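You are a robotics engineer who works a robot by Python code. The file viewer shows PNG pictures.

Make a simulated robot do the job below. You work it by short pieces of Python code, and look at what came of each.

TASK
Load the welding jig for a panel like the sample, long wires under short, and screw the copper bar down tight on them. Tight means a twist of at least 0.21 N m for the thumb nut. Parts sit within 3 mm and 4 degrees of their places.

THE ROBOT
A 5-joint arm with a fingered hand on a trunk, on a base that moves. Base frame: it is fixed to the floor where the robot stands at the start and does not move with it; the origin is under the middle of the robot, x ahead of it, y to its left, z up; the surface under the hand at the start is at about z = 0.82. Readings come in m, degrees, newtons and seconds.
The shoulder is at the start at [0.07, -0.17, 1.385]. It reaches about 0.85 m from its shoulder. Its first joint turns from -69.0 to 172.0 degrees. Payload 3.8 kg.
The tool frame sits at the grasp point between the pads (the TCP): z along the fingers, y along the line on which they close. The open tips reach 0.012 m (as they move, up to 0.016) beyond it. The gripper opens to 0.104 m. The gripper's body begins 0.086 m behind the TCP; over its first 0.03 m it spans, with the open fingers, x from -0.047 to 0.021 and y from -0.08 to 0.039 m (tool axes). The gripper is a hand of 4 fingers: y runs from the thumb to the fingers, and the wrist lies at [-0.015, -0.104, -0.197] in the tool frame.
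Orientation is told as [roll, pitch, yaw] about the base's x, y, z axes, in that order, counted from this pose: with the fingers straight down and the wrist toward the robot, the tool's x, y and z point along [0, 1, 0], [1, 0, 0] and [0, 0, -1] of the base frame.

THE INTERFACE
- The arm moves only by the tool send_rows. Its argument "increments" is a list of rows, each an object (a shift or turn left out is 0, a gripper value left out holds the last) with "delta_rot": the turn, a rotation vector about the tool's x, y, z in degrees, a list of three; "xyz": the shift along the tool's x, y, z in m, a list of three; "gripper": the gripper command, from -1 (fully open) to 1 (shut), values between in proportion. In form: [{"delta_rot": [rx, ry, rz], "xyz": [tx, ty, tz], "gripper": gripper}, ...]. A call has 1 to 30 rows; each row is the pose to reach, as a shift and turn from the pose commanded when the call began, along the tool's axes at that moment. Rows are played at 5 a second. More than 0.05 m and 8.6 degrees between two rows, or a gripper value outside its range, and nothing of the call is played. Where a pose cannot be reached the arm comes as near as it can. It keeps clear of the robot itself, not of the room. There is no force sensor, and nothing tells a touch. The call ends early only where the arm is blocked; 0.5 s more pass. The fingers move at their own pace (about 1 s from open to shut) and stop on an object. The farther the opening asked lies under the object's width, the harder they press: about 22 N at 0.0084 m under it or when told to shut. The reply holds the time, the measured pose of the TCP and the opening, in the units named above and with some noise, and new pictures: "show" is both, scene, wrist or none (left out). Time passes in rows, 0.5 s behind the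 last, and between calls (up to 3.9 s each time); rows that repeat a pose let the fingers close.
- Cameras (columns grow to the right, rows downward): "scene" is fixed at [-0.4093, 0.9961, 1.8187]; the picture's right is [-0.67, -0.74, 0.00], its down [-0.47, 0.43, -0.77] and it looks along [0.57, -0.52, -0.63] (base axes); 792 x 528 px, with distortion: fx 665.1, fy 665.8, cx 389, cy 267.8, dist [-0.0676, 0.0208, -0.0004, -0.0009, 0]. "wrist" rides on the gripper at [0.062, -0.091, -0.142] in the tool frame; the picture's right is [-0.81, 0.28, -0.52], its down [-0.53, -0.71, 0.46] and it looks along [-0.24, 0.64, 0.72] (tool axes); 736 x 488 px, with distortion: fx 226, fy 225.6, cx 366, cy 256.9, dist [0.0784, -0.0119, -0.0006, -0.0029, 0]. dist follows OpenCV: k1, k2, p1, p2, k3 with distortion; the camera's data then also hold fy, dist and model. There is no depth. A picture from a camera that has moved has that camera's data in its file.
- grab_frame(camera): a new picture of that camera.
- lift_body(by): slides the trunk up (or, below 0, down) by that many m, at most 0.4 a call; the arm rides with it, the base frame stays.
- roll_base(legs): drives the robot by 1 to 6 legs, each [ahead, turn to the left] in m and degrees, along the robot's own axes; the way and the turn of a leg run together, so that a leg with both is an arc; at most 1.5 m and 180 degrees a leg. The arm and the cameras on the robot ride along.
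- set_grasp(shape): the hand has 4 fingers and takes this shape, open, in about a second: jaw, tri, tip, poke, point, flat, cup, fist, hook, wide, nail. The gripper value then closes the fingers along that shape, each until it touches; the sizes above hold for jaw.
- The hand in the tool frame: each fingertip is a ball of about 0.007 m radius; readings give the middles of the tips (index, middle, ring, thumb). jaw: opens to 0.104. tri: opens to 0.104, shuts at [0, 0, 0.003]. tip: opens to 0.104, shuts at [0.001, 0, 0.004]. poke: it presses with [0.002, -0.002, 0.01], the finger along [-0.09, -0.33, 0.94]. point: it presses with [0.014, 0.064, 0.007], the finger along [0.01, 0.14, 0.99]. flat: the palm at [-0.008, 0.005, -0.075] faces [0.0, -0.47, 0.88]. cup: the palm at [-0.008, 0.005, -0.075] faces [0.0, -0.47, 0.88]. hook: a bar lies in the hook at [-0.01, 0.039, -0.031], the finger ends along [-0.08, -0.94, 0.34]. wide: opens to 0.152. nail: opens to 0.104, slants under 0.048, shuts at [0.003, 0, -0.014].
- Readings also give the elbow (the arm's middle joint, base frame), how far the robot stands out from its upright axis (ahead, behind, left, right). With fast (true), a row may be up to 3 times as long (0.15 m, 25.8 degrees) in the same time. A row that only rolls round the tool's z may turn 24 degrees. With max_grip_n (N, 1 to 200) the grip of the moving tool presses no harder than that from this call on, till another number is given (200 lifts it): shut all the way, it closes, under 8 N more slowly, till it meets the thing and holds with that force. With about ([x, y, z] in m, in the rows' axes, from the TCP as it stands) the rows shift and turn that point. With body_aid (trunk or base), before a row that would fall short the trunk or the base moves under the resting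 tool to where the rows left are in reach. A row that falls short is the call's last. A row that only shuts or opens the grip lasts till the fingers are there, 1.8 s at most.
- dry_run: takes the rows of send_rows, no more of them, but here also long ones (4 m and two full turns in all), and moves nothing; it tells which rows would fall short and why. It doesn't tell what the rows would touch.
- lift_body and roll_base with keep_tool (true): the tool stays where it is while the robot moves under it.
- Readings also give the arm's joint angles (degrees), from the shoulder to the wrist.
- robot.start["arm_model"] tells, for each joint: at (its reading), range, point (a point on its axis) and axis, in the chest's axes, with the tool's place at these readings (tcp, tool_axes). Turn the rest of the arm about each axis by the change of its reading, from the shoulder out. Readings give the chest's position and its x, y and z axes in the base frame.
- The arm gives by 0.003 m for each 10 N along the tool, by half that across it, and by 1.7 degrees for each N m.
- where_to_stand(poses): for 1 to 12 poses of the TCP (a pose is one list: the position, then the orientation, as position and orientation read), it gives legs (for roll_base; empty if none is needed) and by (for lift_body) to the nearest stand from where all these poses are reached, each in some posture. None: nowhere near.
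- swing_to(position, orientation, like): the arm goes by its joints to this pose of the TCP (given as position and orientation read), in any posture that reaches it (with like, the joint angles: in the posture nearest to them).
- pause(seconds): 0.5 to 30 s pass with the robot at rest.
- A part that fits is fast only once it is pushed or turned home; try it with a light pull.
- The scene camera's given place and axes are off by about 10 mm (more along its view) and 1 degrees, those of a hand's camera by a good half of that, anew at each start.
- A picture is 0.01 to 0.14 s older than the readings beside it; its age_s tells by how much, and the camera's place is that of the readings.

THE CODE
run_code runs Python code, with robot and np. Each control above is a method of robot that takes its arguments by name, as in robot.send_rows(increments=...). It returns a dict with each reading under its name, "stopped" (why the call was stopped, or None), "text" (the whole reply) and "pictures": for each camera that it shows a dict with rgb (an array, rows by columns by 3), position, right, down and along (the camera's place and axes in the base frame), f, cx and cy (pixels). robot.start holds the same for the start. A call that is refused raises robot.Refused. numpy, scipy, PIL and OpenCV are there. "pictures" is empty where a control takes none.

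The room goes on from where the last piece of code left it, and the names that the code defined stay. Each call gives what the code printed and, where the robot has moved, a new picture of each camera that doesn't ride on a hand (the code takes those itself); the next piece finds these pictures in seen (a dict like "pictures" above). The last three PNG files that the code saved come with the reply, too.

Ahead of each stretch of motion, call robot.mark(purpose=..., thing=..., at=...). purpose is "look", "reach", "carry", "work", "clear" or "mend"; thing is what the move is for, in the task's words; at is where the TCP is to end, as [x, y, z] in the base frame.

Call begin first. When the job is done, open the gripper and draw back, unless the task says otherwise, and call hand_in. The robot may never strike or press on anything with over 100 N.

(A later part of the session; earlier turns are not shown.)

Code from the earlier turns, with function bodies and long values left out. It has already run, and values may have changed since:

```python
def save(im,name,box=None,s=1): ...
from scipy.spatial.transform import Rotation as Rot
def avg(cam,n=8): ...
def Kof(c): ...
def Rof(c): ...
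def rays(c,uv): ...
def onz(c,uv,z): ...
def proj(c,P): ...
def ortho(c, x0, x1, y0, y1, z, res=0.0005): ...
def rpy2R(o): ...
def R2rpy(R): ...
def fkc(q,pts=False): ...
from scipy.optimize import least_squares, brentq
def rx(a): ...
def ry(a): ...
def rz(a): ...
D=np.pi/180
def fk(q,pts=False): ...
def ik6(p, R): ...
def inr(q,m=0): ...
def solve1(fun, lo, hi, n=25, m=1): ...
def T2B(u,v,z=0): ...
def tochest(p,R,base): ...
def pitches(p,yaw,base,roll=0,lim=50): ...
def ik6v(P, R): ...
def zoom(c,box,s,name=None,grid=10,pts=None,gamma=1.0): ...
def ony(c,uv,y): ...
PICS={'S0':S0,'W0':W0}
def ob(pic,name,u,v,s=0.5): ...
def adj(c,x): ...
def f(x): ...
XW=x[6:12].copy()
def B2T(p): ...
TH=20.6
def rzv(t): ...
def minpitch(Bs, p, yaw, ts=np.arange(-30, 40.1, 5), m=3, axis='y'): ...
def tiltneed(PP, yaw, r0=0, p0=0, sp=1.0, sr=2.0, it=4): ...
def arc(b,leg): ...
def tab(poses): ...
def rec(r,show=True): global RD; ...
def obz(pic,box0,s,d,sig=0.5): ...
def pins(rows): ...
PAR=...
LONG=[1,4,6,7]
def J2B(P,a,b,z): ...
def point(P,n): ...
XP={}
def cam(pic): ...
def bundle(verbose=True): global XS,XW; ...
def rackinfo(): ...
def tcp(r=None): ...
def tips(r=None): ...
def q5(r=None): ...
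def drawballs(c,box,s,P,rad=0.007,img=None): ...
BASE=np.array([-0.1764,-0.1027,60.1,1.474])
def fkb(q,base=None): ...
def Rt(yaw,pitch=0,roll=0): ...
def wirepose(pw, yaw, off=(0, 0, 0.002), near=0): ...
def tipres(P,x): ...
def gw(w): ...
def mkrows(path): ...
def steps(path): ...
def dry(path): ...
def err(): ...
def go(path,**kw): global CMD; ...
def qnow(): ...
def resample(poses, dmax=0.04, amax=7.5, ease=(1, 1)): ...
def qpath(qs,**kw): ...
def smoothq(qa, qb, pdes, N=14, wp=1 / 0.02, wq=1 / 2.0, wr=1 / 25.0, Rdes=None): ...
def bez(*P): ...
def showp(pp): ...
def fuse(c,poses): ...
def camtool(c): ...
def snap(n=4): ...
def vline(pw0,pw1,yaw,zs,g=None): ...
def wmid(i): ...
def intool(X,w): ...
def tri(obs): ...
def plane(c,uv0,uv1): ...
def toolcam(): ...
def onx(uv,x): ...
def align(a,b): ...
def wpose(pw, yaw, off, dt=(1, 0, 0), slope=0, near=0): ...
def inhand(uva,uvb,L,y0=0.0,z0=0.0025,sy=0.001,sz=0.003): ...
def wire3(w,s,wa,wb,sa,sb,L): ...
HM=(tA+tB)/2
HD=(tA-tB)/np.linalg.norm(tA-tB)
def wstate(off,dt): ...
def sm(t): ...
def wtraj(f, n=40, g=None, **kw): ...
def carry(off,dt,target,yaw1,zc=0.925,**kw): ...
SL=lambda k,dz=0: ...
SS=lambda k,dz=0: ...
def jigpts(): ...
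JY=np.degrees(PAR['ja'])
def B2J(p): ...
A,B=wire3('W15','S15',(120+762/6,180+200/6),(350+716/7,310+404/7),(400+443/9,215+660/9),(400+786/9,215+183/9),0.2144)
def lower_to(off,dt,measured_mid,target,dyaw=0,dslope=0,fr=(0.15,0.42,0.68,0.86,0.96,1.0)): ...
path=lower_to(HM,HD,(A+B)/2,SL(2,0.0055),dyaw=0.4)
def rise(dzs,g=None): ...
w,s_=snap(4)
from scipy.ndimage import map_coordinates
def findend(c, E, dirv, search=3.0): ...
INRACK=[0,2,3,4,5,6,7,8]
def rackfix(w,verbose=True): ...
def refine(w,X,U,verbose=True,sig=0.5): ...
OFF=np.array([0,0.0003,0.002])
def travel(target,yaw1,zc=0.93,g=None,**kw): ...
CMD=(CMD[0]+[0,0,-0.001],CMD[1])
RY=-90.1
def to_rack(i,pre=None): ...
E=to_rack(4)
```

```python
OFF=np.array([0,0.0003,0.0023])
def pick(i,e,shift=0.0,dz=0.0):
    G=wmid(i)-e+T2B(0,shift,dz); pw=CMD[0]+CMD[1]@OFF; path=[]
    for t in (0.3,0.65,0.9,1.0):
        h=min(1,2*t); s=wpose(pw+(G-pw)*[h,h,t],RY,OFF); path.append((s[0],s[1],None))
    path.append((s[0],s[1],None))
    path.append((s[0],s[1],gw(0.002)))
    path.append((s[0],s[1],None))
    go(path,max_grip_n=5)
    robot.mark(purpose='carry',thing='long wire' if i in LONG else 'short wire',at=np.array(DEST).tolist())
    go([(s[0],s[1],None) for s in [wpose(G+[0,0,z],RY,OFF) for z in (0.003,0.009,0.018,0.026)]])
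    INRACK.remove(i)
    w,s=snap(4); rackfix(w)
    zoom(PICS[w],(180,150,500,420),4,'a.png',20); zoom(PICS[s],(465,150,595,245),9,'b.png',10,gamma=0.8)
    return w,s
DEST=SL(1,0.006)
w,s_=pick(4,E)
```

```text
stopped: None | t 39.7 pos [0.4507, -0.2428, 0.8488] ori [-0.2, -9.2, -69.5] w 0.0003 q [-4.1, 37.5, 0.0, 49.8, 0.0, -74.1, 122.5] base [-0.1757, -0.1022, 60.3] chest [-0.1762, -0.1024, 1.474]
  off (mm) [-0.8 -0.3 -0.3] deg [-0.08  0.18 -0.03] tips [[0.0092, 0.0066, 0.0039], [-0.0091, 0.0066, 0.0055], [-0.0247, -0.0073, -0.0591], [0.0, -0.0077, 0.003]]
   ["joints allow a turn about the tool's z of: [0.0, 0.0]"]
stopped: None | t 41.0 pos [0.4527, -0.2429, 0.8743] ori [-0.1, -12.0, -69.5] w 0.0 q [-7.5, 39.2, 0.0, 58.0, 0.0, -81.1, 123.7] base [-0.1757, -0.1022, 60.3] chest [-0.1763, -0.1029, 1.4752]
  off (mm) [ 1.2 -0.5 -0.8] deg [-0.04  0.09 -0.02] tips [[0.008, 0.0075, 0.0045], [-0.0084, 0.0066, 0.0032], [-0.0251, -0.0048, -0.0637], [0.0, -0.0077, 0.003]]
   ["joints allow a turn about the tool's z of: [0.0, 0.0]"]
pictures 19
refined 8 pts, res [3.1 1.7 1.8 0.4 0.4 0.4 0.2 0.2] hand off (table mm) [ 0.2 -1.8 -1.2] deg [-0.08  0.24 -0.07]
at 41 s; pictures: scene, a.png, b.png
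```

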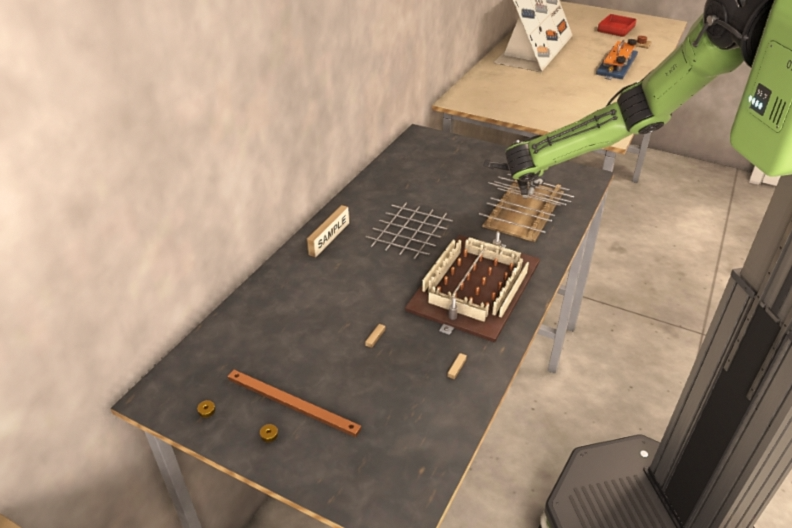

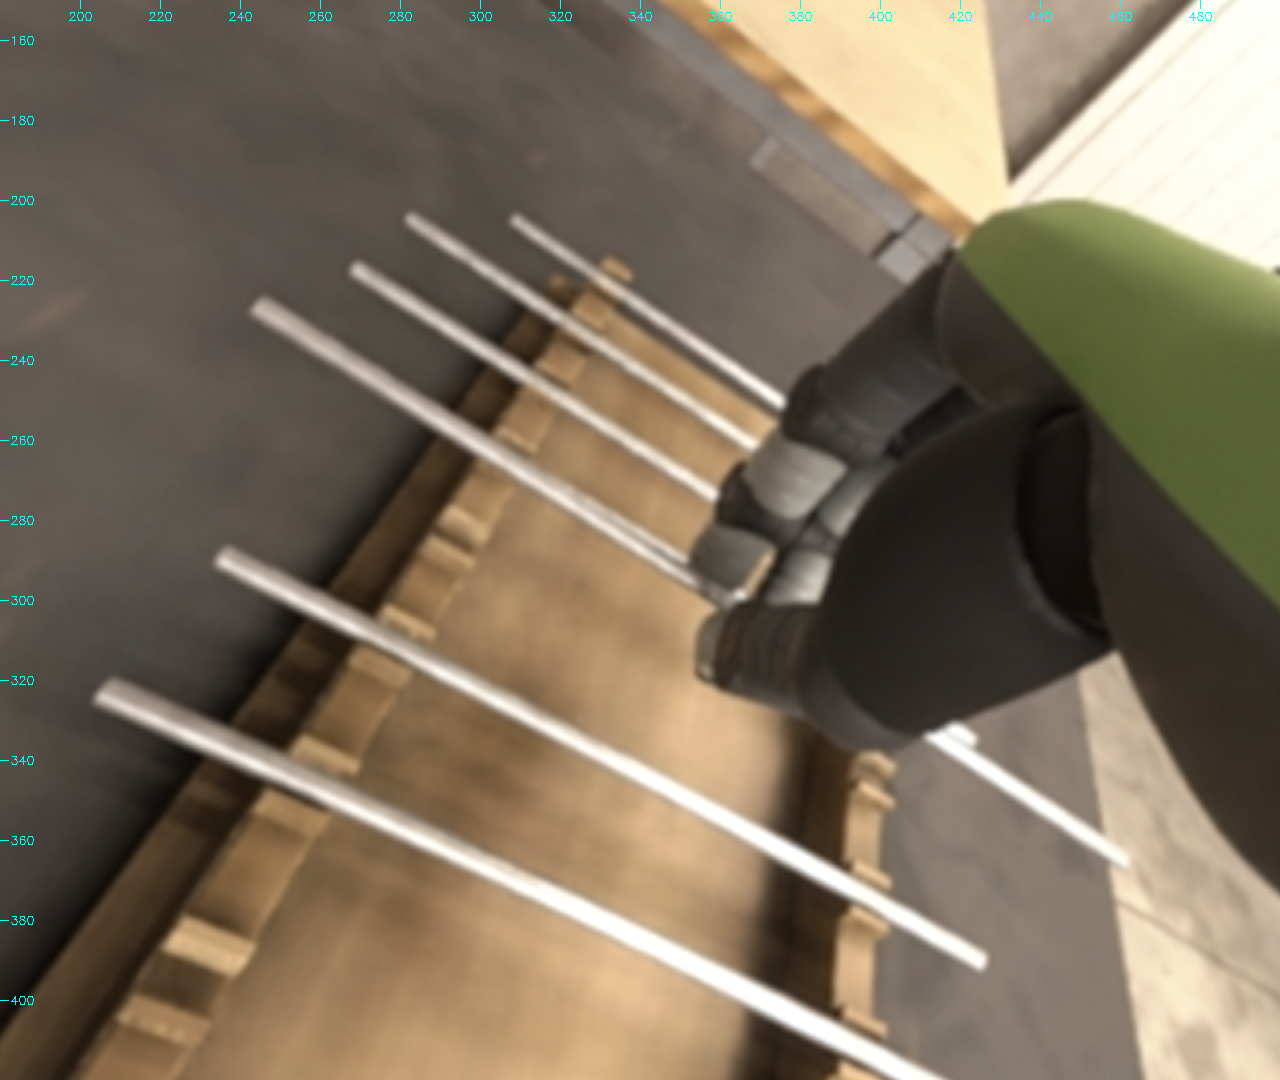

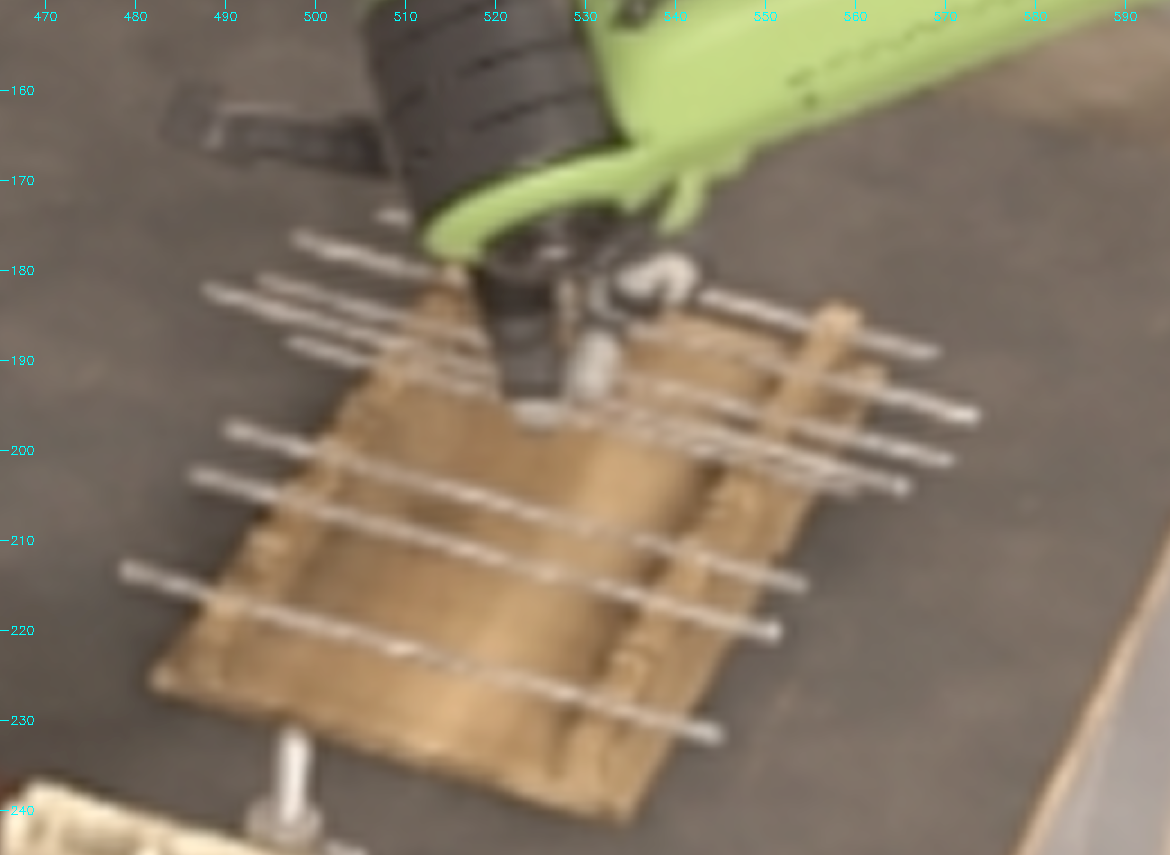

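```python
def sethand(A,B,w):
    global HM,HD
    tA,tB=intool([A,B],w); HM=(tA+tB)/2; HD=(tA-tB)/np.linalg.norm(tA-tB)
def findpins(w,skip=()):
    c=cam(w); im=c['rgb'].astype(float); X=[];U=[]
    for i in range(4):
        if i in skip: continue
        for j in range(5):
            P=point(PAR,f'p{i}{j}'); u=proj(c,P)[0]; x,y=int(round(u[0])),int(round(u[1]))
            if not(6<x<729 and 6<y<481): continue
            pt=im[y-5:y+6,x-5:x+6]; m=(pt[...,0]>225)&(pt[...,0]-pt[...,2]>70)&(pt[...,1]>140)
            if m.sum()<6 or (pt.min(2)>200).any(): continue
            yy,xx=np.nonzero(m); X.append(P); U.append((x-5+xx.mean(),y-5+yy.mean()))
    return X,U
def to_jig(target,yaw,skip=(),zc=0.93):
    path=carry(HM,HD,target,yaw,zc=zc,dmax=0.03,amax=6.5); r=dry(path); assert 'would fall short' not in r
    go(path); w,s=snap(6); X,U=findpins(w,skip)
    if len(X)>=4: refine(w,X,U,sig=0.8)
    p,R=camtool(adj(PICS[w],XP.get(w,np.zeros(6)))); E=[p+R@(HM+HD*LW/2),p+R@(HM-HD*LW/2)]
    print('ends (jig)',B2J(E[0]),B2J(E[1]),'px',proj(cam(w),E).round(1).ravel(),proj(cam(s),E).round(1).ravel())
    zoom(PICS[w],(130,110,530,488),3.2,'a.png',20,proj(cam(w),jigpts()+E)); zoom(PICS[s],(400,215,550,345),9,'b.png',10,proj(cam(s),E))
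    return w,s
LW=0.2144
A,B=wire3(w,s_,(244,226.2),(461.7,366.3),(487.5,182),(566,204.2),LW); sethand(A,B,w)
w,s_=to_jig(SL(1,0.032),JY,skip=(2,))
```

```text
world [ 0.4443 -0.3912  0.8707] [ 0.2302 -0.3819  0.8714] tool mid [-0.0003 -0.0015  0.0025] yaw,slope in hand [2.3 0.4]
17 rows, max step [0.0259 6.4744] every row is in reach
stopped: None | t 44.9 pos [0.3151, 0.0736, 0.8867] ori [0.8, 6.0, 22.5] w 0.0 q [-10.2, 21.7, 0.0, 92.5, 0.0, -58.5, 46.3] base [-0.1757, -0.1022, 60.3] chest [-0.1763, -0.1032, 1.4752]
  off (mm) [-0.3 -0.3 -0.2] deg [ 0.07  0.15 -0.08] tips [[0.008, 0.0075, 0.0045], [-0.0083, 0.0066, 0.0051], [-0.0251, -0.0048, -0.0637], [0.0, -0.0077, 0.003]]
   ["joints allow a turn about the tool's z of: [0.0, 0.0]"]
pictures 20
refined 11 pts, res [0.5 0.8 0.9 0.7 0.8 0.6 0.7 0.2 0.1 0.6 0.3] hand off (table mm) [ 0.5 -0.3 -0. ] deg [ 0.1   0.05 -0.18]
ends (jig) [-0.0183  0.1069  0.8848] [-0.0189 -0.1075  0.8844] px [243.6 226.  461.9 366.2] [466.  294.3 502.  239.9]
at 45 s; pictures: scene, a.png, b.png
```

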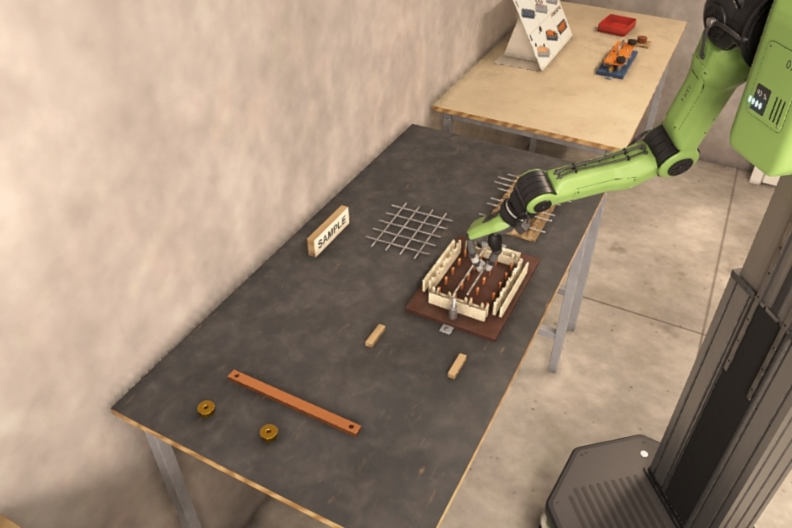

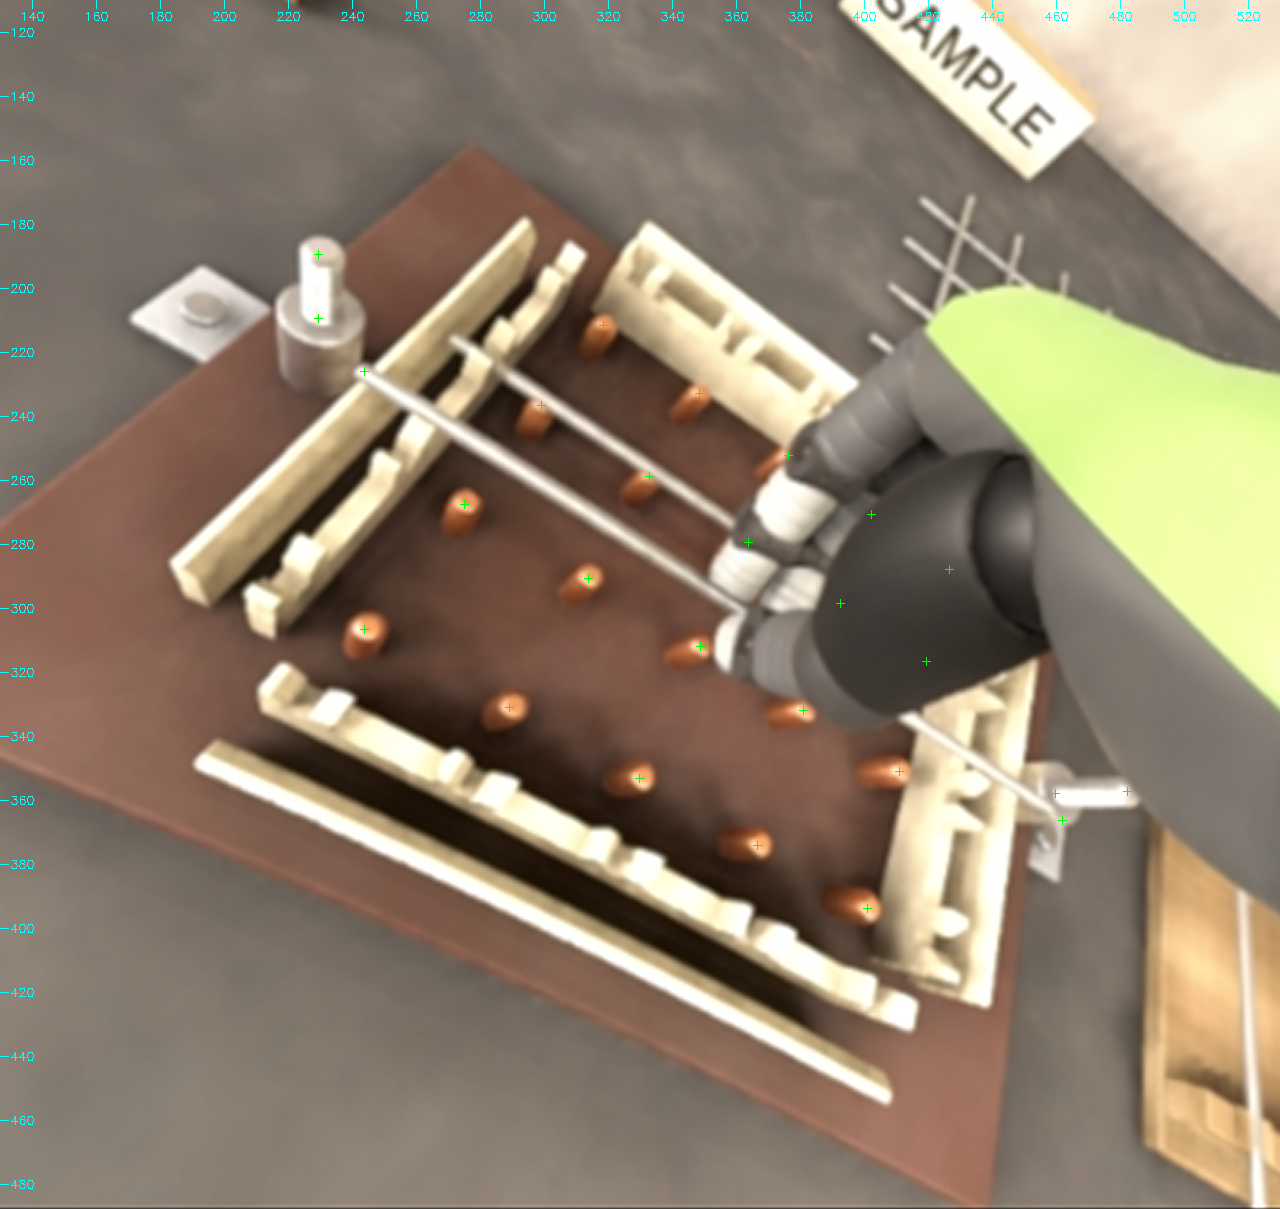

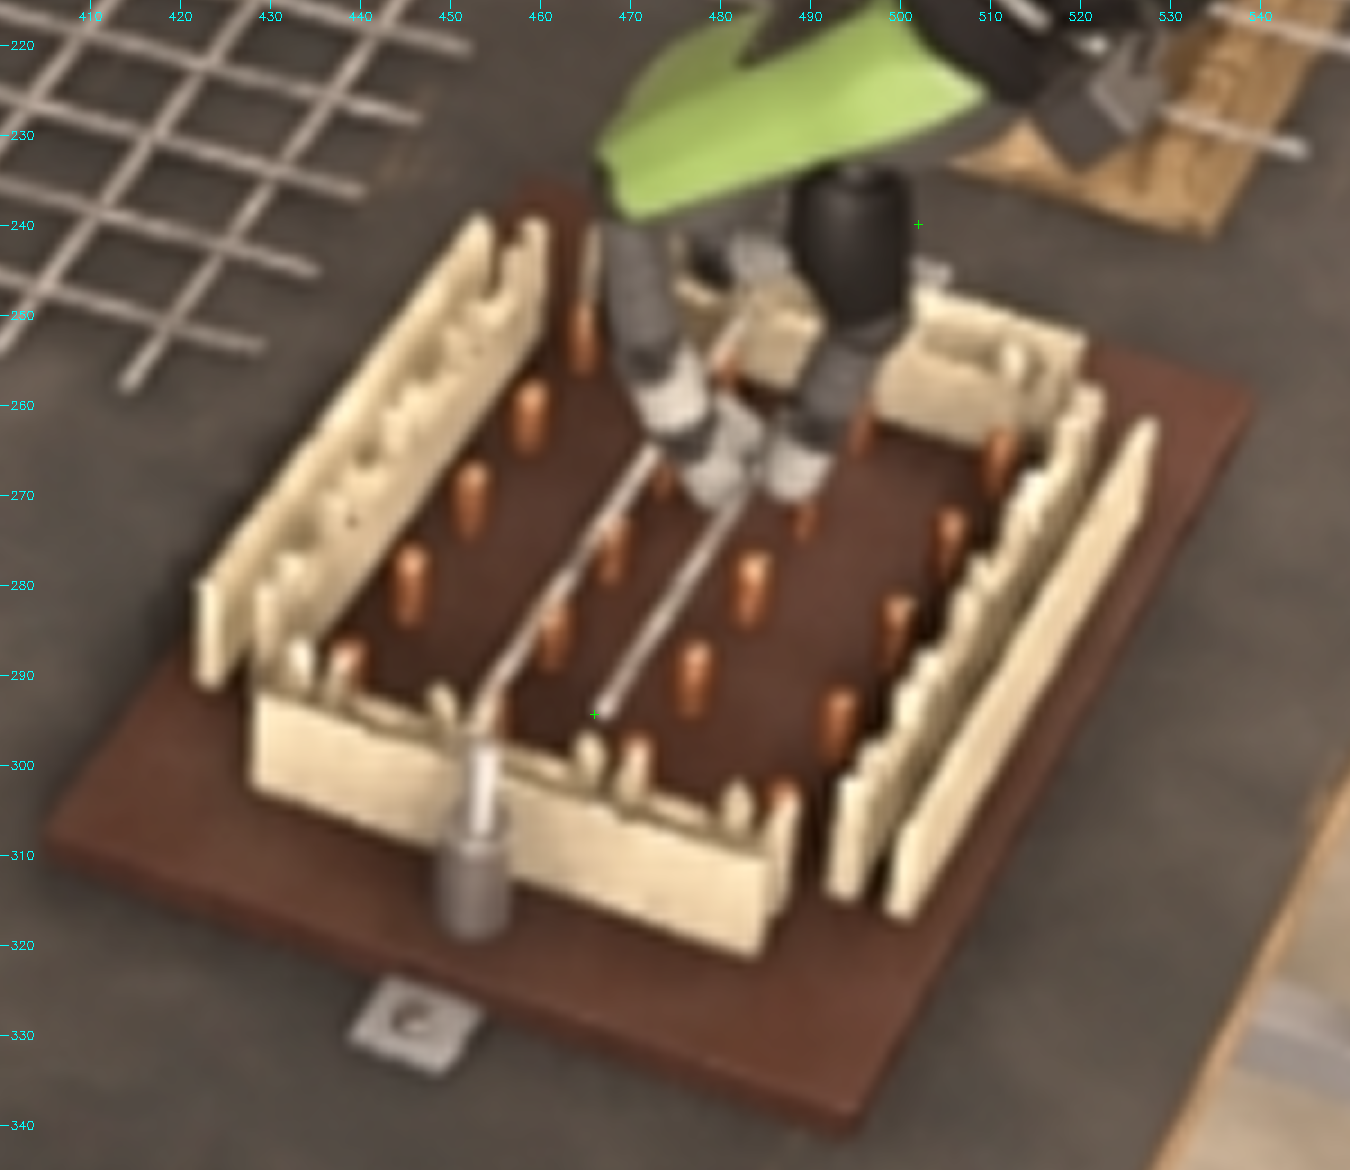

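```python
def remeasure(w,s,wa,wb,sa=None,sb=None):
    cw,cs=cam(w),cam(s); p,R=camtool(adj(PICS[w],XP.get(w,np.zeros(6)))); x0=np.r_[p+R@(HM+HD*LW/2),p+R@(HM-HD*LW/2)]
    def f(x):
        A,B=x[:3],x[3:]; r=[[(np.linalg.norm(A-B)-LW)/0.0004],(x-x0)/0.002,[((A+B)/2-p)@R[:,1]/0.001]]
        for c,X,u,sg in ((cw,A,wa,0.5),(cw,B,wb,0.6),(cs,A,sa,0.3),(cs,B,sb,0.3)):
            if u is not None: r.append((proj(c,X)[0]-u)/sg)
        return np.concatenate(r)
    x=least_squares(f,x0,x_scale=0.01).x; A,B=x[:3],x[3:]; sethand(A,B,w)
    print('ends (jig)',B2J(A),B2J(B),'in hand',HM,np.degrees(np.arcsin(HD[1:])).round(1)); return A,B
def setdown(A,B,target,yaw,look=False):
    dw=B2T(A-B)/np.linalg.norm(A-B); y=np.degrees(np.arctan2(dw[1],dw[0]))-90; sl=np.degrees(np.arcsin(dw[2]))
    print('dyaw',round(yaw-y,2),'dslope',round(-sl,2))
    path=lower_to(HM,HD,(A+B)/2,target,dyaw=yaw-y,dslope=-sl,fr=(0.15,0.45,0.75,0.93,1.0)); go(path)
    if look:
        w,s=snap(4); zoom(PICS[w],(130,110,530,488),3.2,'a.png',20); zoom(PICS[s],(400,215,550,345),9,'b.png',10)
def letgo(thing,wopen=0.0095,ends=None):
    robot.mark(purpose='clear',thing=thing,at=(CMD[0]+[0,0,0.03]).tolist())
    go([(CMD[0],CMD[1],gw(wopen))]+rise([0.004,0.014,0.026,0.032]))
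    w,s=snap(4)
    zoom(PICS[w],(130,110,530,488),3.2,'a.png',20,None if ends is None else proj(cam(w),ends)); zoom(PICS[s],(400,215,550,345),9,'b.png',10); return w,s
def lends(k): return [J2B(PAR,(k-1.5)*PAR['pu'],e*0.1072,PAR['zp']+0.002) for e in (1,-1)]
def sends(k): return [J2B(PAR,e*0.0875,(k-2)*PAR['pv'],PAR['zp']+0.006) for e in (1,-1)]
A,B=remeasure(w,s_,(242.5,225.8),(461.5,366),(466.8,294.7))
setdown(A,B,SL(1,0.0055),JY)
w,s_=letgo('long wire',ends=lends(1)+lends(2))
```

```text
ends (jig) [-0.019   0.1073  0.8851] [-0.0187 -0.1072  0.8842] in hand [ 0.0001 -0.0017  0.0025] [2.  0.3]
dyaw -0.09 dslope -0.23
stopped: None | t 46.3 pos [0.3146, 0.0731, 0.8611] ori [0.4, 7.4, 22.6] w 0.0 q [-8.3, 20.2, 0.0, 86.2, 0.0, -55.1, 44.7] base [-0.1757, -0.1022, 60.3] chest [-0.1765, -0.103, 1.4752]
  off (mm) [-0.6 -0.7  0.8] deg [-0.1  -0.    0.15] tips [[0.008, 0.0075, 0.0045], [-0.0083, 0.0066, 0.0051], [-0.0251, -0.0048, -0.0637], [0.0, -0.0077, 0.003]]
   ["joints allow a turn about the tool's z of: [0.0, 0.0]"]
stopped: None | t 48.5 pos [0.3138, 0.0739, 0.8938] ori [0.5, 5.8, 22.4] w 0.0075 q [-10.4, 22.0, 0.0, 94.3, 0.0, -60.2, 46.5] base [-0.1757, -0.1022, 60.3] chest [-0.1765, -0.103, 1.4752]
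  off (mm) [-1.4  0.1  1.5] deg [ 0.02 -0.04 -0.05] tips [[0.0092, 0.0106, 0.0044], [-0.0071, 0.0113, 0.0045], [-0.0249, -0.0068, -0.0561], [0.0002, -0.0134, 0.0029]]
   ["joints allow a turn about the tool's z of: [0.0, 0.0]"]
pictures 21
at 48 s; pictures: scene, a.png, b.png
```

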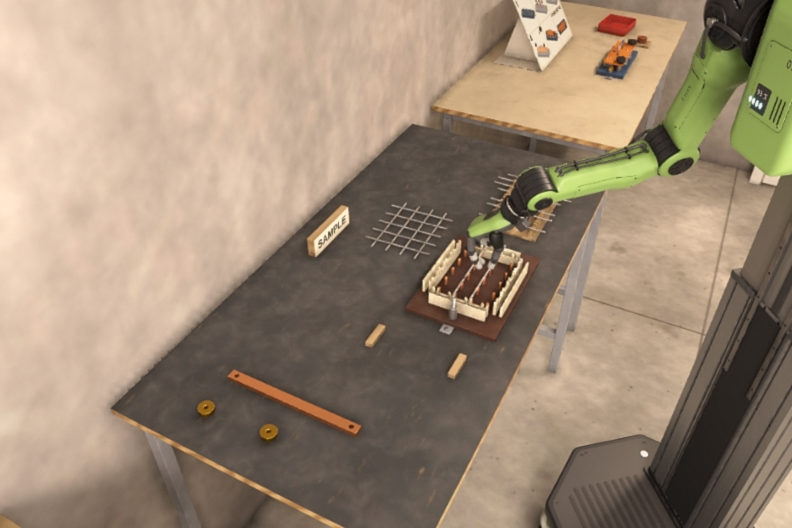

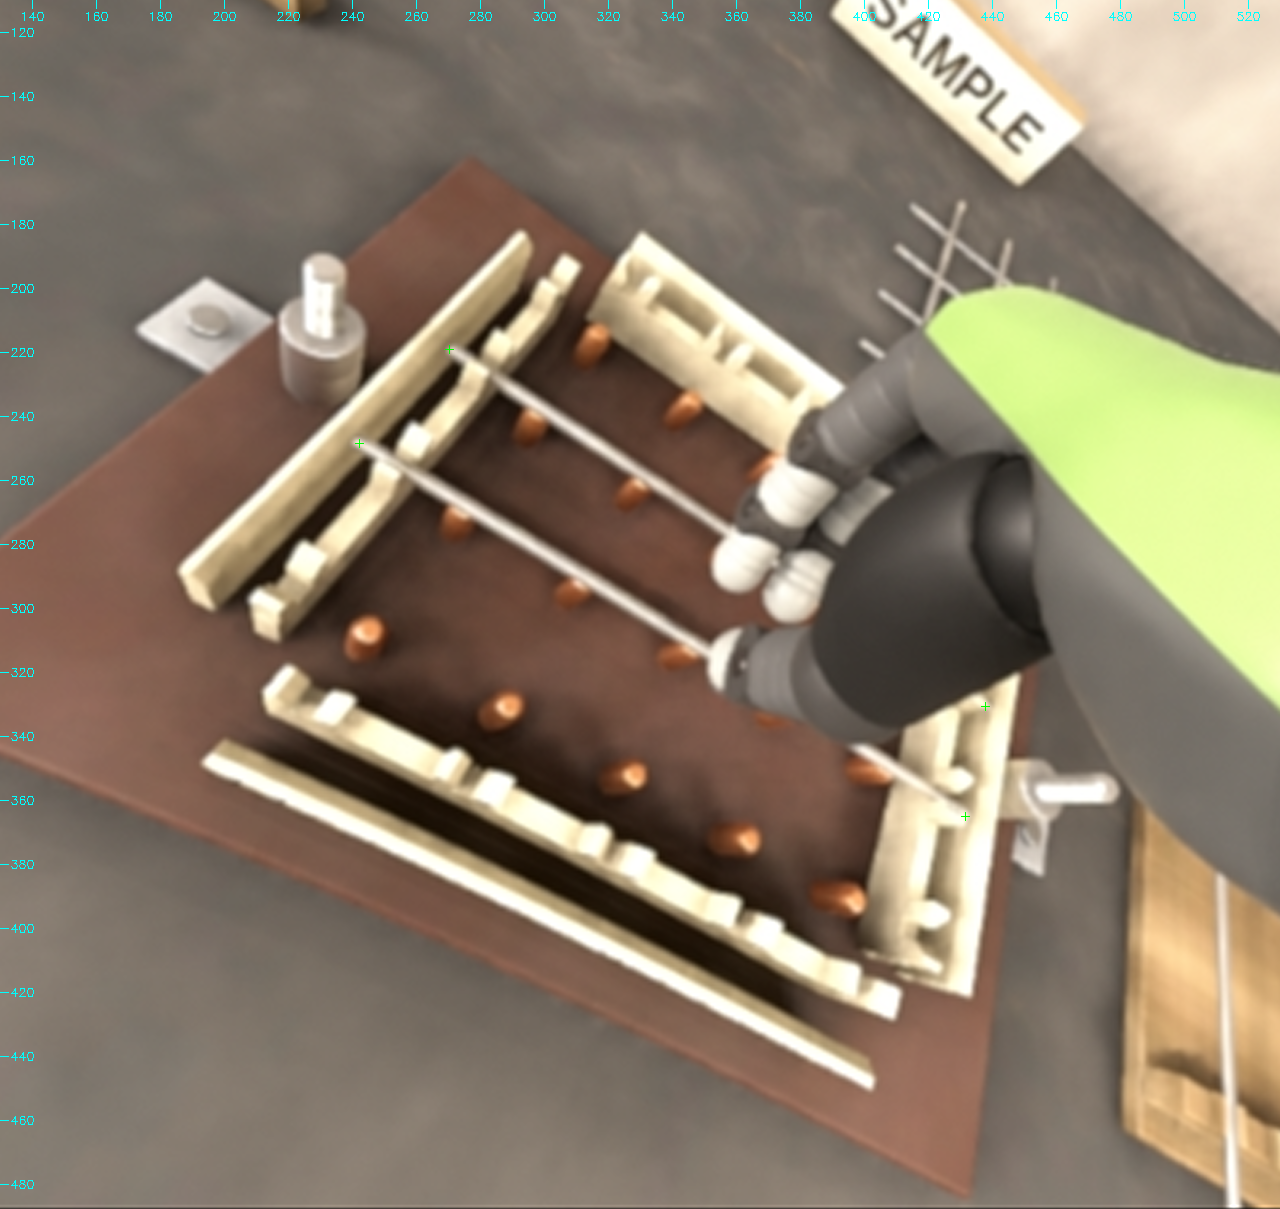

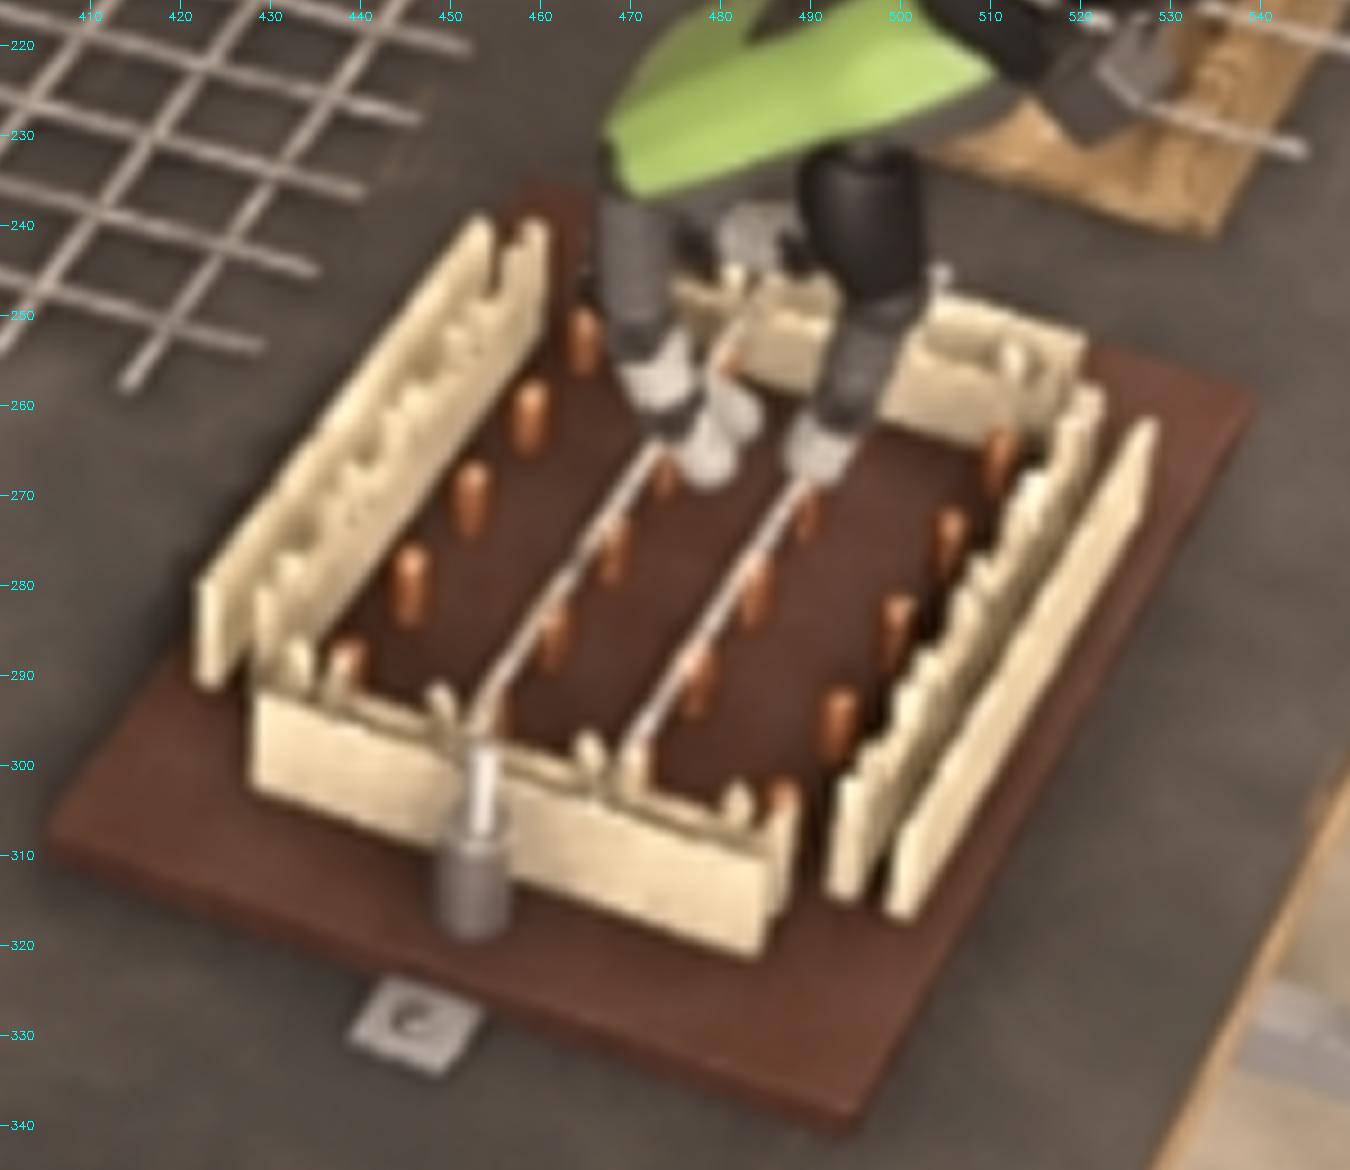

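```python
def seg_d(P,a,b):
    ab=b-a; t=np.clip((P-a)@ab/(ab@ab),0,1); return np.linalg.norm(P-a-t[:,None]*ab,axis=1)
def fingers(w):
    h=(w+0.0145)/2
    out=[]
    for x in (0.0085,-0.0085):
        t=np.array([x,h,0.004]); dp=t+[0,0.0115,-0.0085]; pp=dp+[0,0.015,-0.019]; out+=[(t,dp,0.0068),(dp,pp,0.0075)]
    t=np.array([0,-h,0.003]); ip=t+[0,-0.009,-0.0155]; out+=[(t,ip,0.0075),(ip,ip+[0,-0.018,-0.03],0.0085)]
    return out
def combpts():
    P=[]
    for sgn in (1,-1):
        for uu in np.linspace(0.0725,0.0785,4):
            for j in range(5):
                for e in (1,-1):
                    for t in np.linspace(0,1,6):
                        for th in (0,0.0025): P.append([sgn*uu,(j-2)*PAR['pv']+e*(0.0023+0.0032*t+th),0.860+0.0105*t])
            for vv in np.arange(-0.085,0.085,0.002): P.append([sgn*uu,vv,0.857])
        for vv in np.arange(-0.085,0.085,0.002): P+= [[sgn*0.091,vv,0.863],[sgn*0.095,vv,0.863]]
        for vv in np.linspace(0.092,0.098,4):
            for i in range(4):
                for e in (1,-1):
                    for t in np.linspace(0,1,6):
                        for th in (0,0.0025): P.append([(i-1.5)*PAR['pu']+e*(0.0023+0.0032*t+th),sgn*vv,0.8555+0.0105*t])
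            for uu in np.arange(-0.066,0.066,0.002): P.append([uu,sgn*vv,0.853])
        for uu in np.arange(-0.066,0.066,0.002): P+= [[uu,sgn*0.110,0.859],[uu,sgn*0.114,0.859]]
    return np.array([J2B(PAR,*p) for p in P])
CP=combpts()
def clearance(p,R,w):
    P=(CP-p)@R; return min((seg_d(P,a,b)-r).min() for a,b,r in fingers(w))
B0=BASE.copy()
for h in (1.474,1.40,1.33,1.26,1.2):
    BASE[3]=h; row=[]
    for nm,f,yaw in [('L0',lambda dz:SL(0,dz),JY),('L3',lambda dz:SL(3,dz),JY),('S0',lambda dz:SS(0,dz),JY-90),('S4',lambda dz:SS(4,dz),JY-90)]:
        for dz in np.arange(0.002,0.035,0.002):
            s=wpose(f(dz),yaw,np.array([0,0,0.0025]))
            if s is None: row.append((nm,None)); break
            if clearance(s[0],s[1],0.007)>0: row.append((nm,round(dz*1000),round(s[2]))); break
    print(h,row,[None if s is None else round(s[2]) for s in [wpose(wmid(i),RY,OFF) for i in (0,3,5,6,7,8)]])
BASE[:]=B0
```

```text
1.474 [('L0', 20, 11), ('L3', 26, 3), ('S0', 18, 9), ('S4', 2, 23)] [-3, -8, -10, -11, -12, None]
1.4 [('L0', 20, 7), ('L3', 26, -1), ('S0', 18, 6), ('S4', 2, 21)] [-8, -15, -19, -20, -21, -22]
1.33 [('L0', 22, 3), ('L3', 24, -6), ('S0', None), ('S4', None)] [None, -22, -26, -28, -30, -32]
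1.26 [('L0', 22, -2), ('L3', 24, -11), ('S0', None), ('S4', None)] [None, None, None, -37, -39, -41]
1.2 [('L0', None), ('L3', 22, -16), ('S0', None), ('S4', None)] [None, None, None, None, None, None]
at 48 s; pictures: none, as the robot has not moved
```

```python
E=to_rack(6)
assert np.linalg.norm(E)<0.003
DEST=SL(0,0.02)
w,s_=pick(6,E)
```

```text
15 rows, max step [0.0323 7.3431] every row is in reach
stopped: None | t 51.9 pos [0.4701, -0.2919, 0.872] ori [0.2, -14.1, -69.5] w 0.0075 q [-7.4, 41.2, 0.0, 49.3, 0.0, -73.5, 123.1] base [-0.1757, -0.1022, 60.3] chest [-0.1764, -0.1031, 1.4752]
  off (mm) [-0.4  0.8 -0.8] deg [ 0.2  -0.13  0.05] tips [[0.0092, 0.0106, 0.0044], [-0.0071, 0.0113, 0.0045], [-0.0249, -0.0068, -0.0561], [0.0002, -0.0134, 0.0029]]
   ["joints allow a turn about the tool's z of: [0.0, 0.0]"]
pictures 22
refined 9 pts, res [0.9 0.8 0.4 0.5 0.3 0.2 0.2 0.4 0.2] hand off (table mm) [ 0.3  1.1 -0.8] deg [ 0.09 -0.18  0.01]
stopped: None | t 54.1 pos [0.4705, -0.2937, 0.8492] ori [0.0, -11.2, -69.5] w 0.0001 q [-2.9, 39.8, 0.0, 39.6, 0.0, -65.8, 121.0] base [-0.1757, -0.1022, 60.3] chest [-0.1763, -0.1033, 1.4752]
  off (mm) [-0.2  0.2 -0.5] deg [ 0.11  0.04 -0.  ] tips [[0.0094, 0.0057, 0.0038], [-0.0095, 0.0075, 0.0041], [-0.0254, -0.0071, -0.0605], [0.0, -0.0092, 0.0026]]
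   ["joints allow a turn about the tool's z of: [10.0, 0.0]"]
stopped: None | t 55.3 pos [0.4708, -0.294, 0.8767] ori [-0.2, -14.6, -69.6] w 0.0001 q [-7.7, 41.6, 0.0, 50.0, 0.0, -74.4, 122.9] base [-0.1757, -0.1022, 60.3] chest [-0.1765, -0.1031, 1.4752]
  off (mm) [ 0.1 -0.2  1.1] deg [-0.03  0.2  -0.15] tips [[0.0094, 0.0057, 0.0038], [-0.0095, 0.0075, 0.0041], [-0.025, -0.0053, -0.0646], [0.0002, -0.0071, 0.0034]]
   ["joints allow a turn about the tool's z of: [0.0, 0.0]"]
pictures 23
refined 5 pts, res [0.4 1.1 0.2 0.5 0.1] hand off (table mm) [ 0.3 -0.1  0.4] deg [0.02 0.17 0.01]
at 55 s; pictures: scene, a.png, b.png
```

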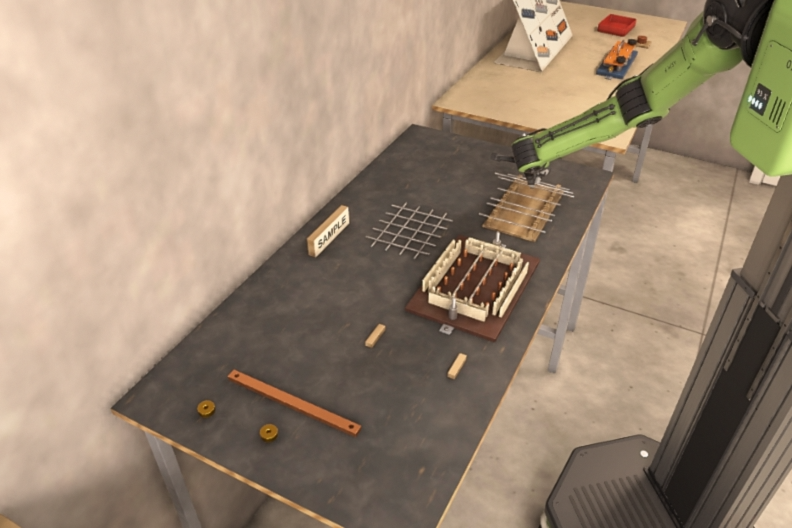

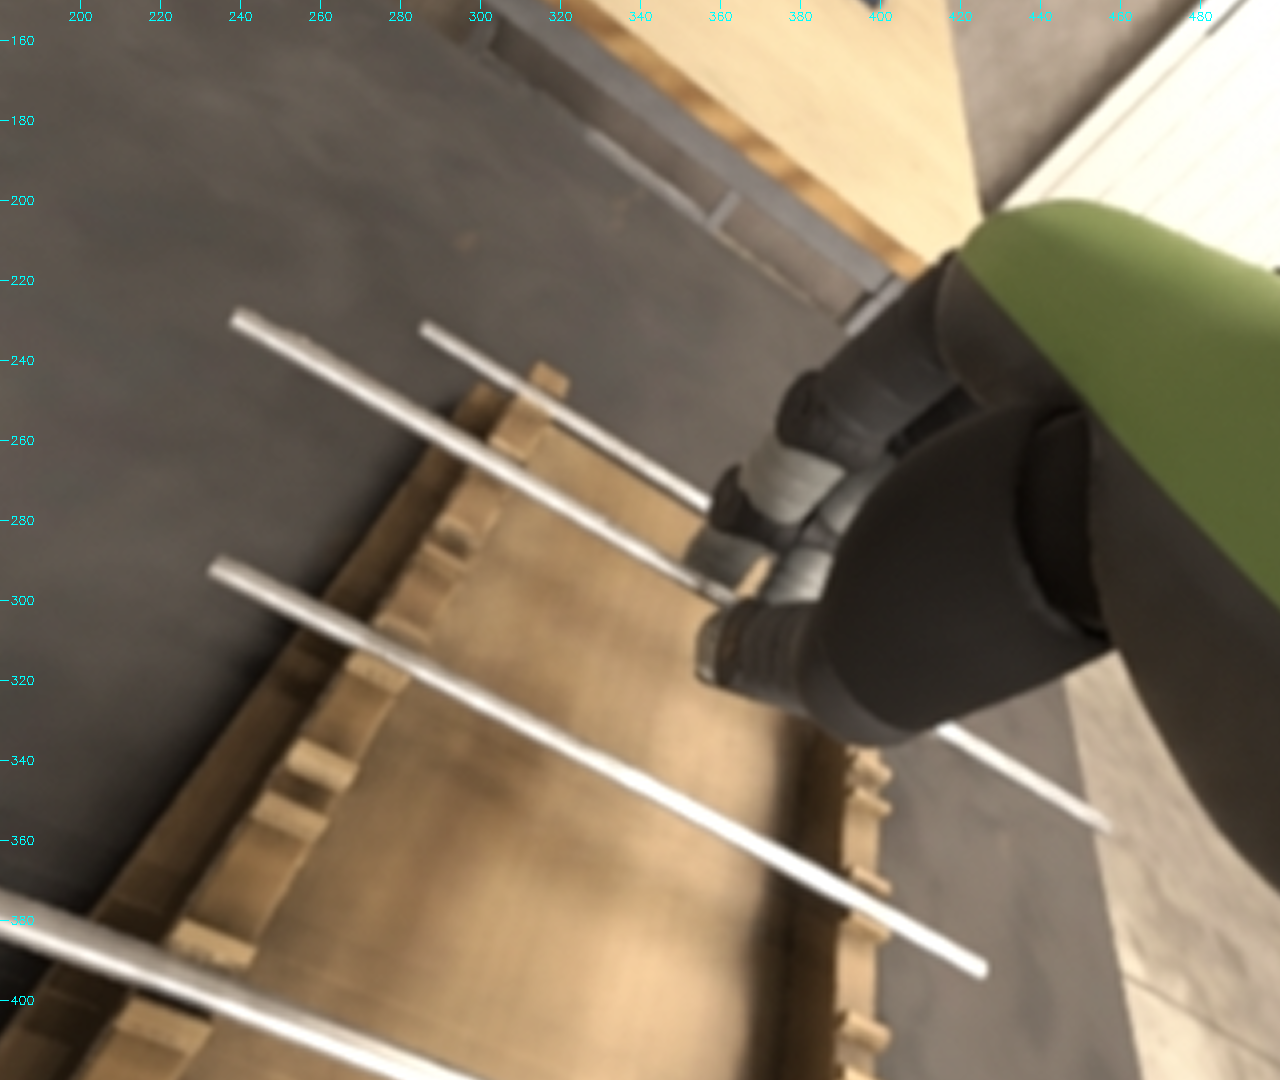

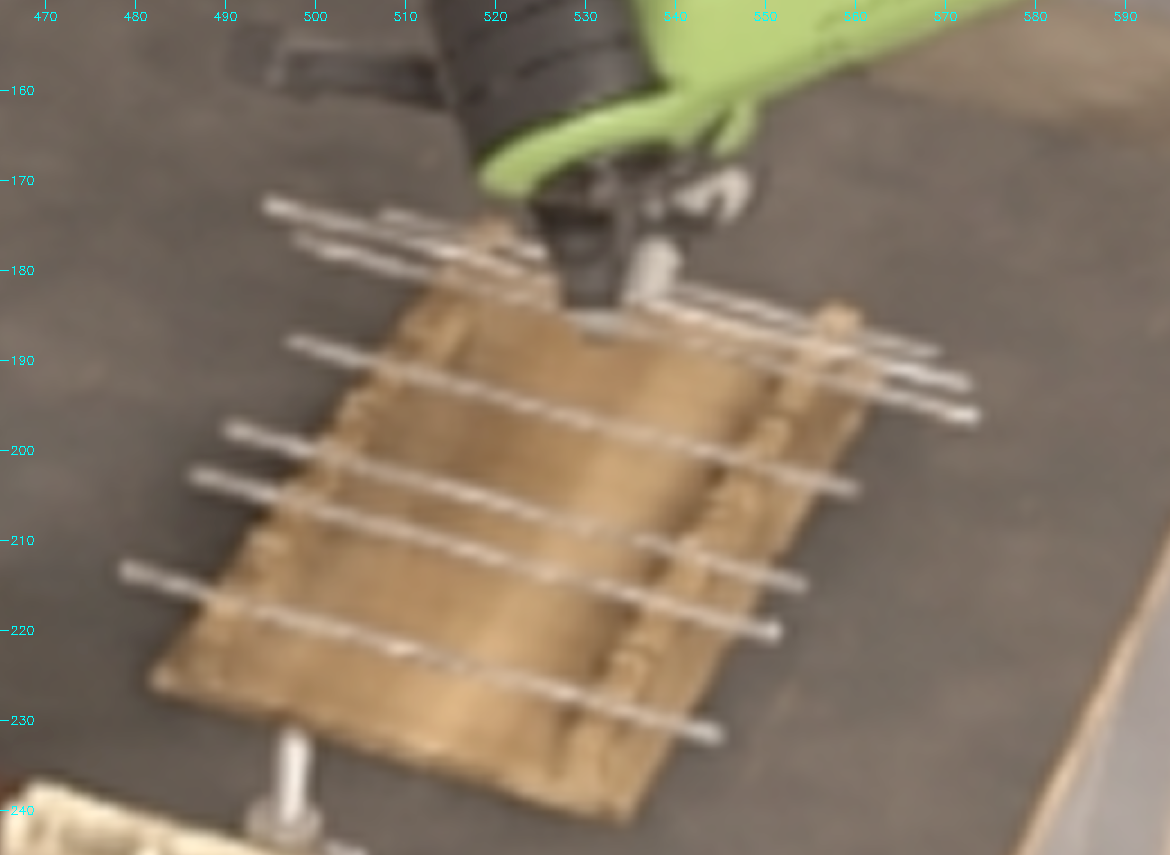

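```python
A,B=wire3(w,s_,(238.5,228.7),(457.5,357.3),(494.2,172.5),(572.9,192.6),LW); sethand(A,B,w)
w,s_=to_jig(SL(0,0.034),JY,skip=(1,2))
```

```text
world [ 0.444  -0.4362  0.8765] [ 0.2297 -0.445   0.8705] tool mid [-0.0006 -0.0007  0.0024] yaw,slope in hand [-1.9 -2.3]
17 rows, max step [0.0295 6.4369] every row is in reach
stopped: None | t 59.1 pos [0.2797, 0.0607, 0.8875] ori [-3.0, 13.4, 18.3] w 0.0001 q [-10.3, 19.3, 0.0, 96.4, 0.0, -71.0, 46.5] base [-0.1757, -0.1022, 60.3] chest [-0.1763, -0.1031, 1.4752]
  off (mm) [ 0.8 -0.2 -1.2] deg [-0.21 -0.02  0.06] tips [[0.0094, 0.0057, 0.0038], [-0.0095, 0.0075, 0.0041], [-0.025, -0.0053, -0.0646], [0.0002, -0.0071, 0.0034]]
   ["joints allow a turn about the tool's z of: [0.0, 0.0]"]
pictures 24
refined 7 pts, res [0.2 0.6 0.5 0.3 0.7 1.  0.9] hand off (table mm) [ 0.4 -2.3 -0.5] deg [-0.3   0.05 -0.02]
ends (jig) [-0.057   0.1049  0.8855] [-0.0571 -0.1095  0.8867] px [238.5 228.8 457.5 357.2] [483.6 299.2 518.  243.3]
at 59 s; pictures: scene, a.png, b.png
```

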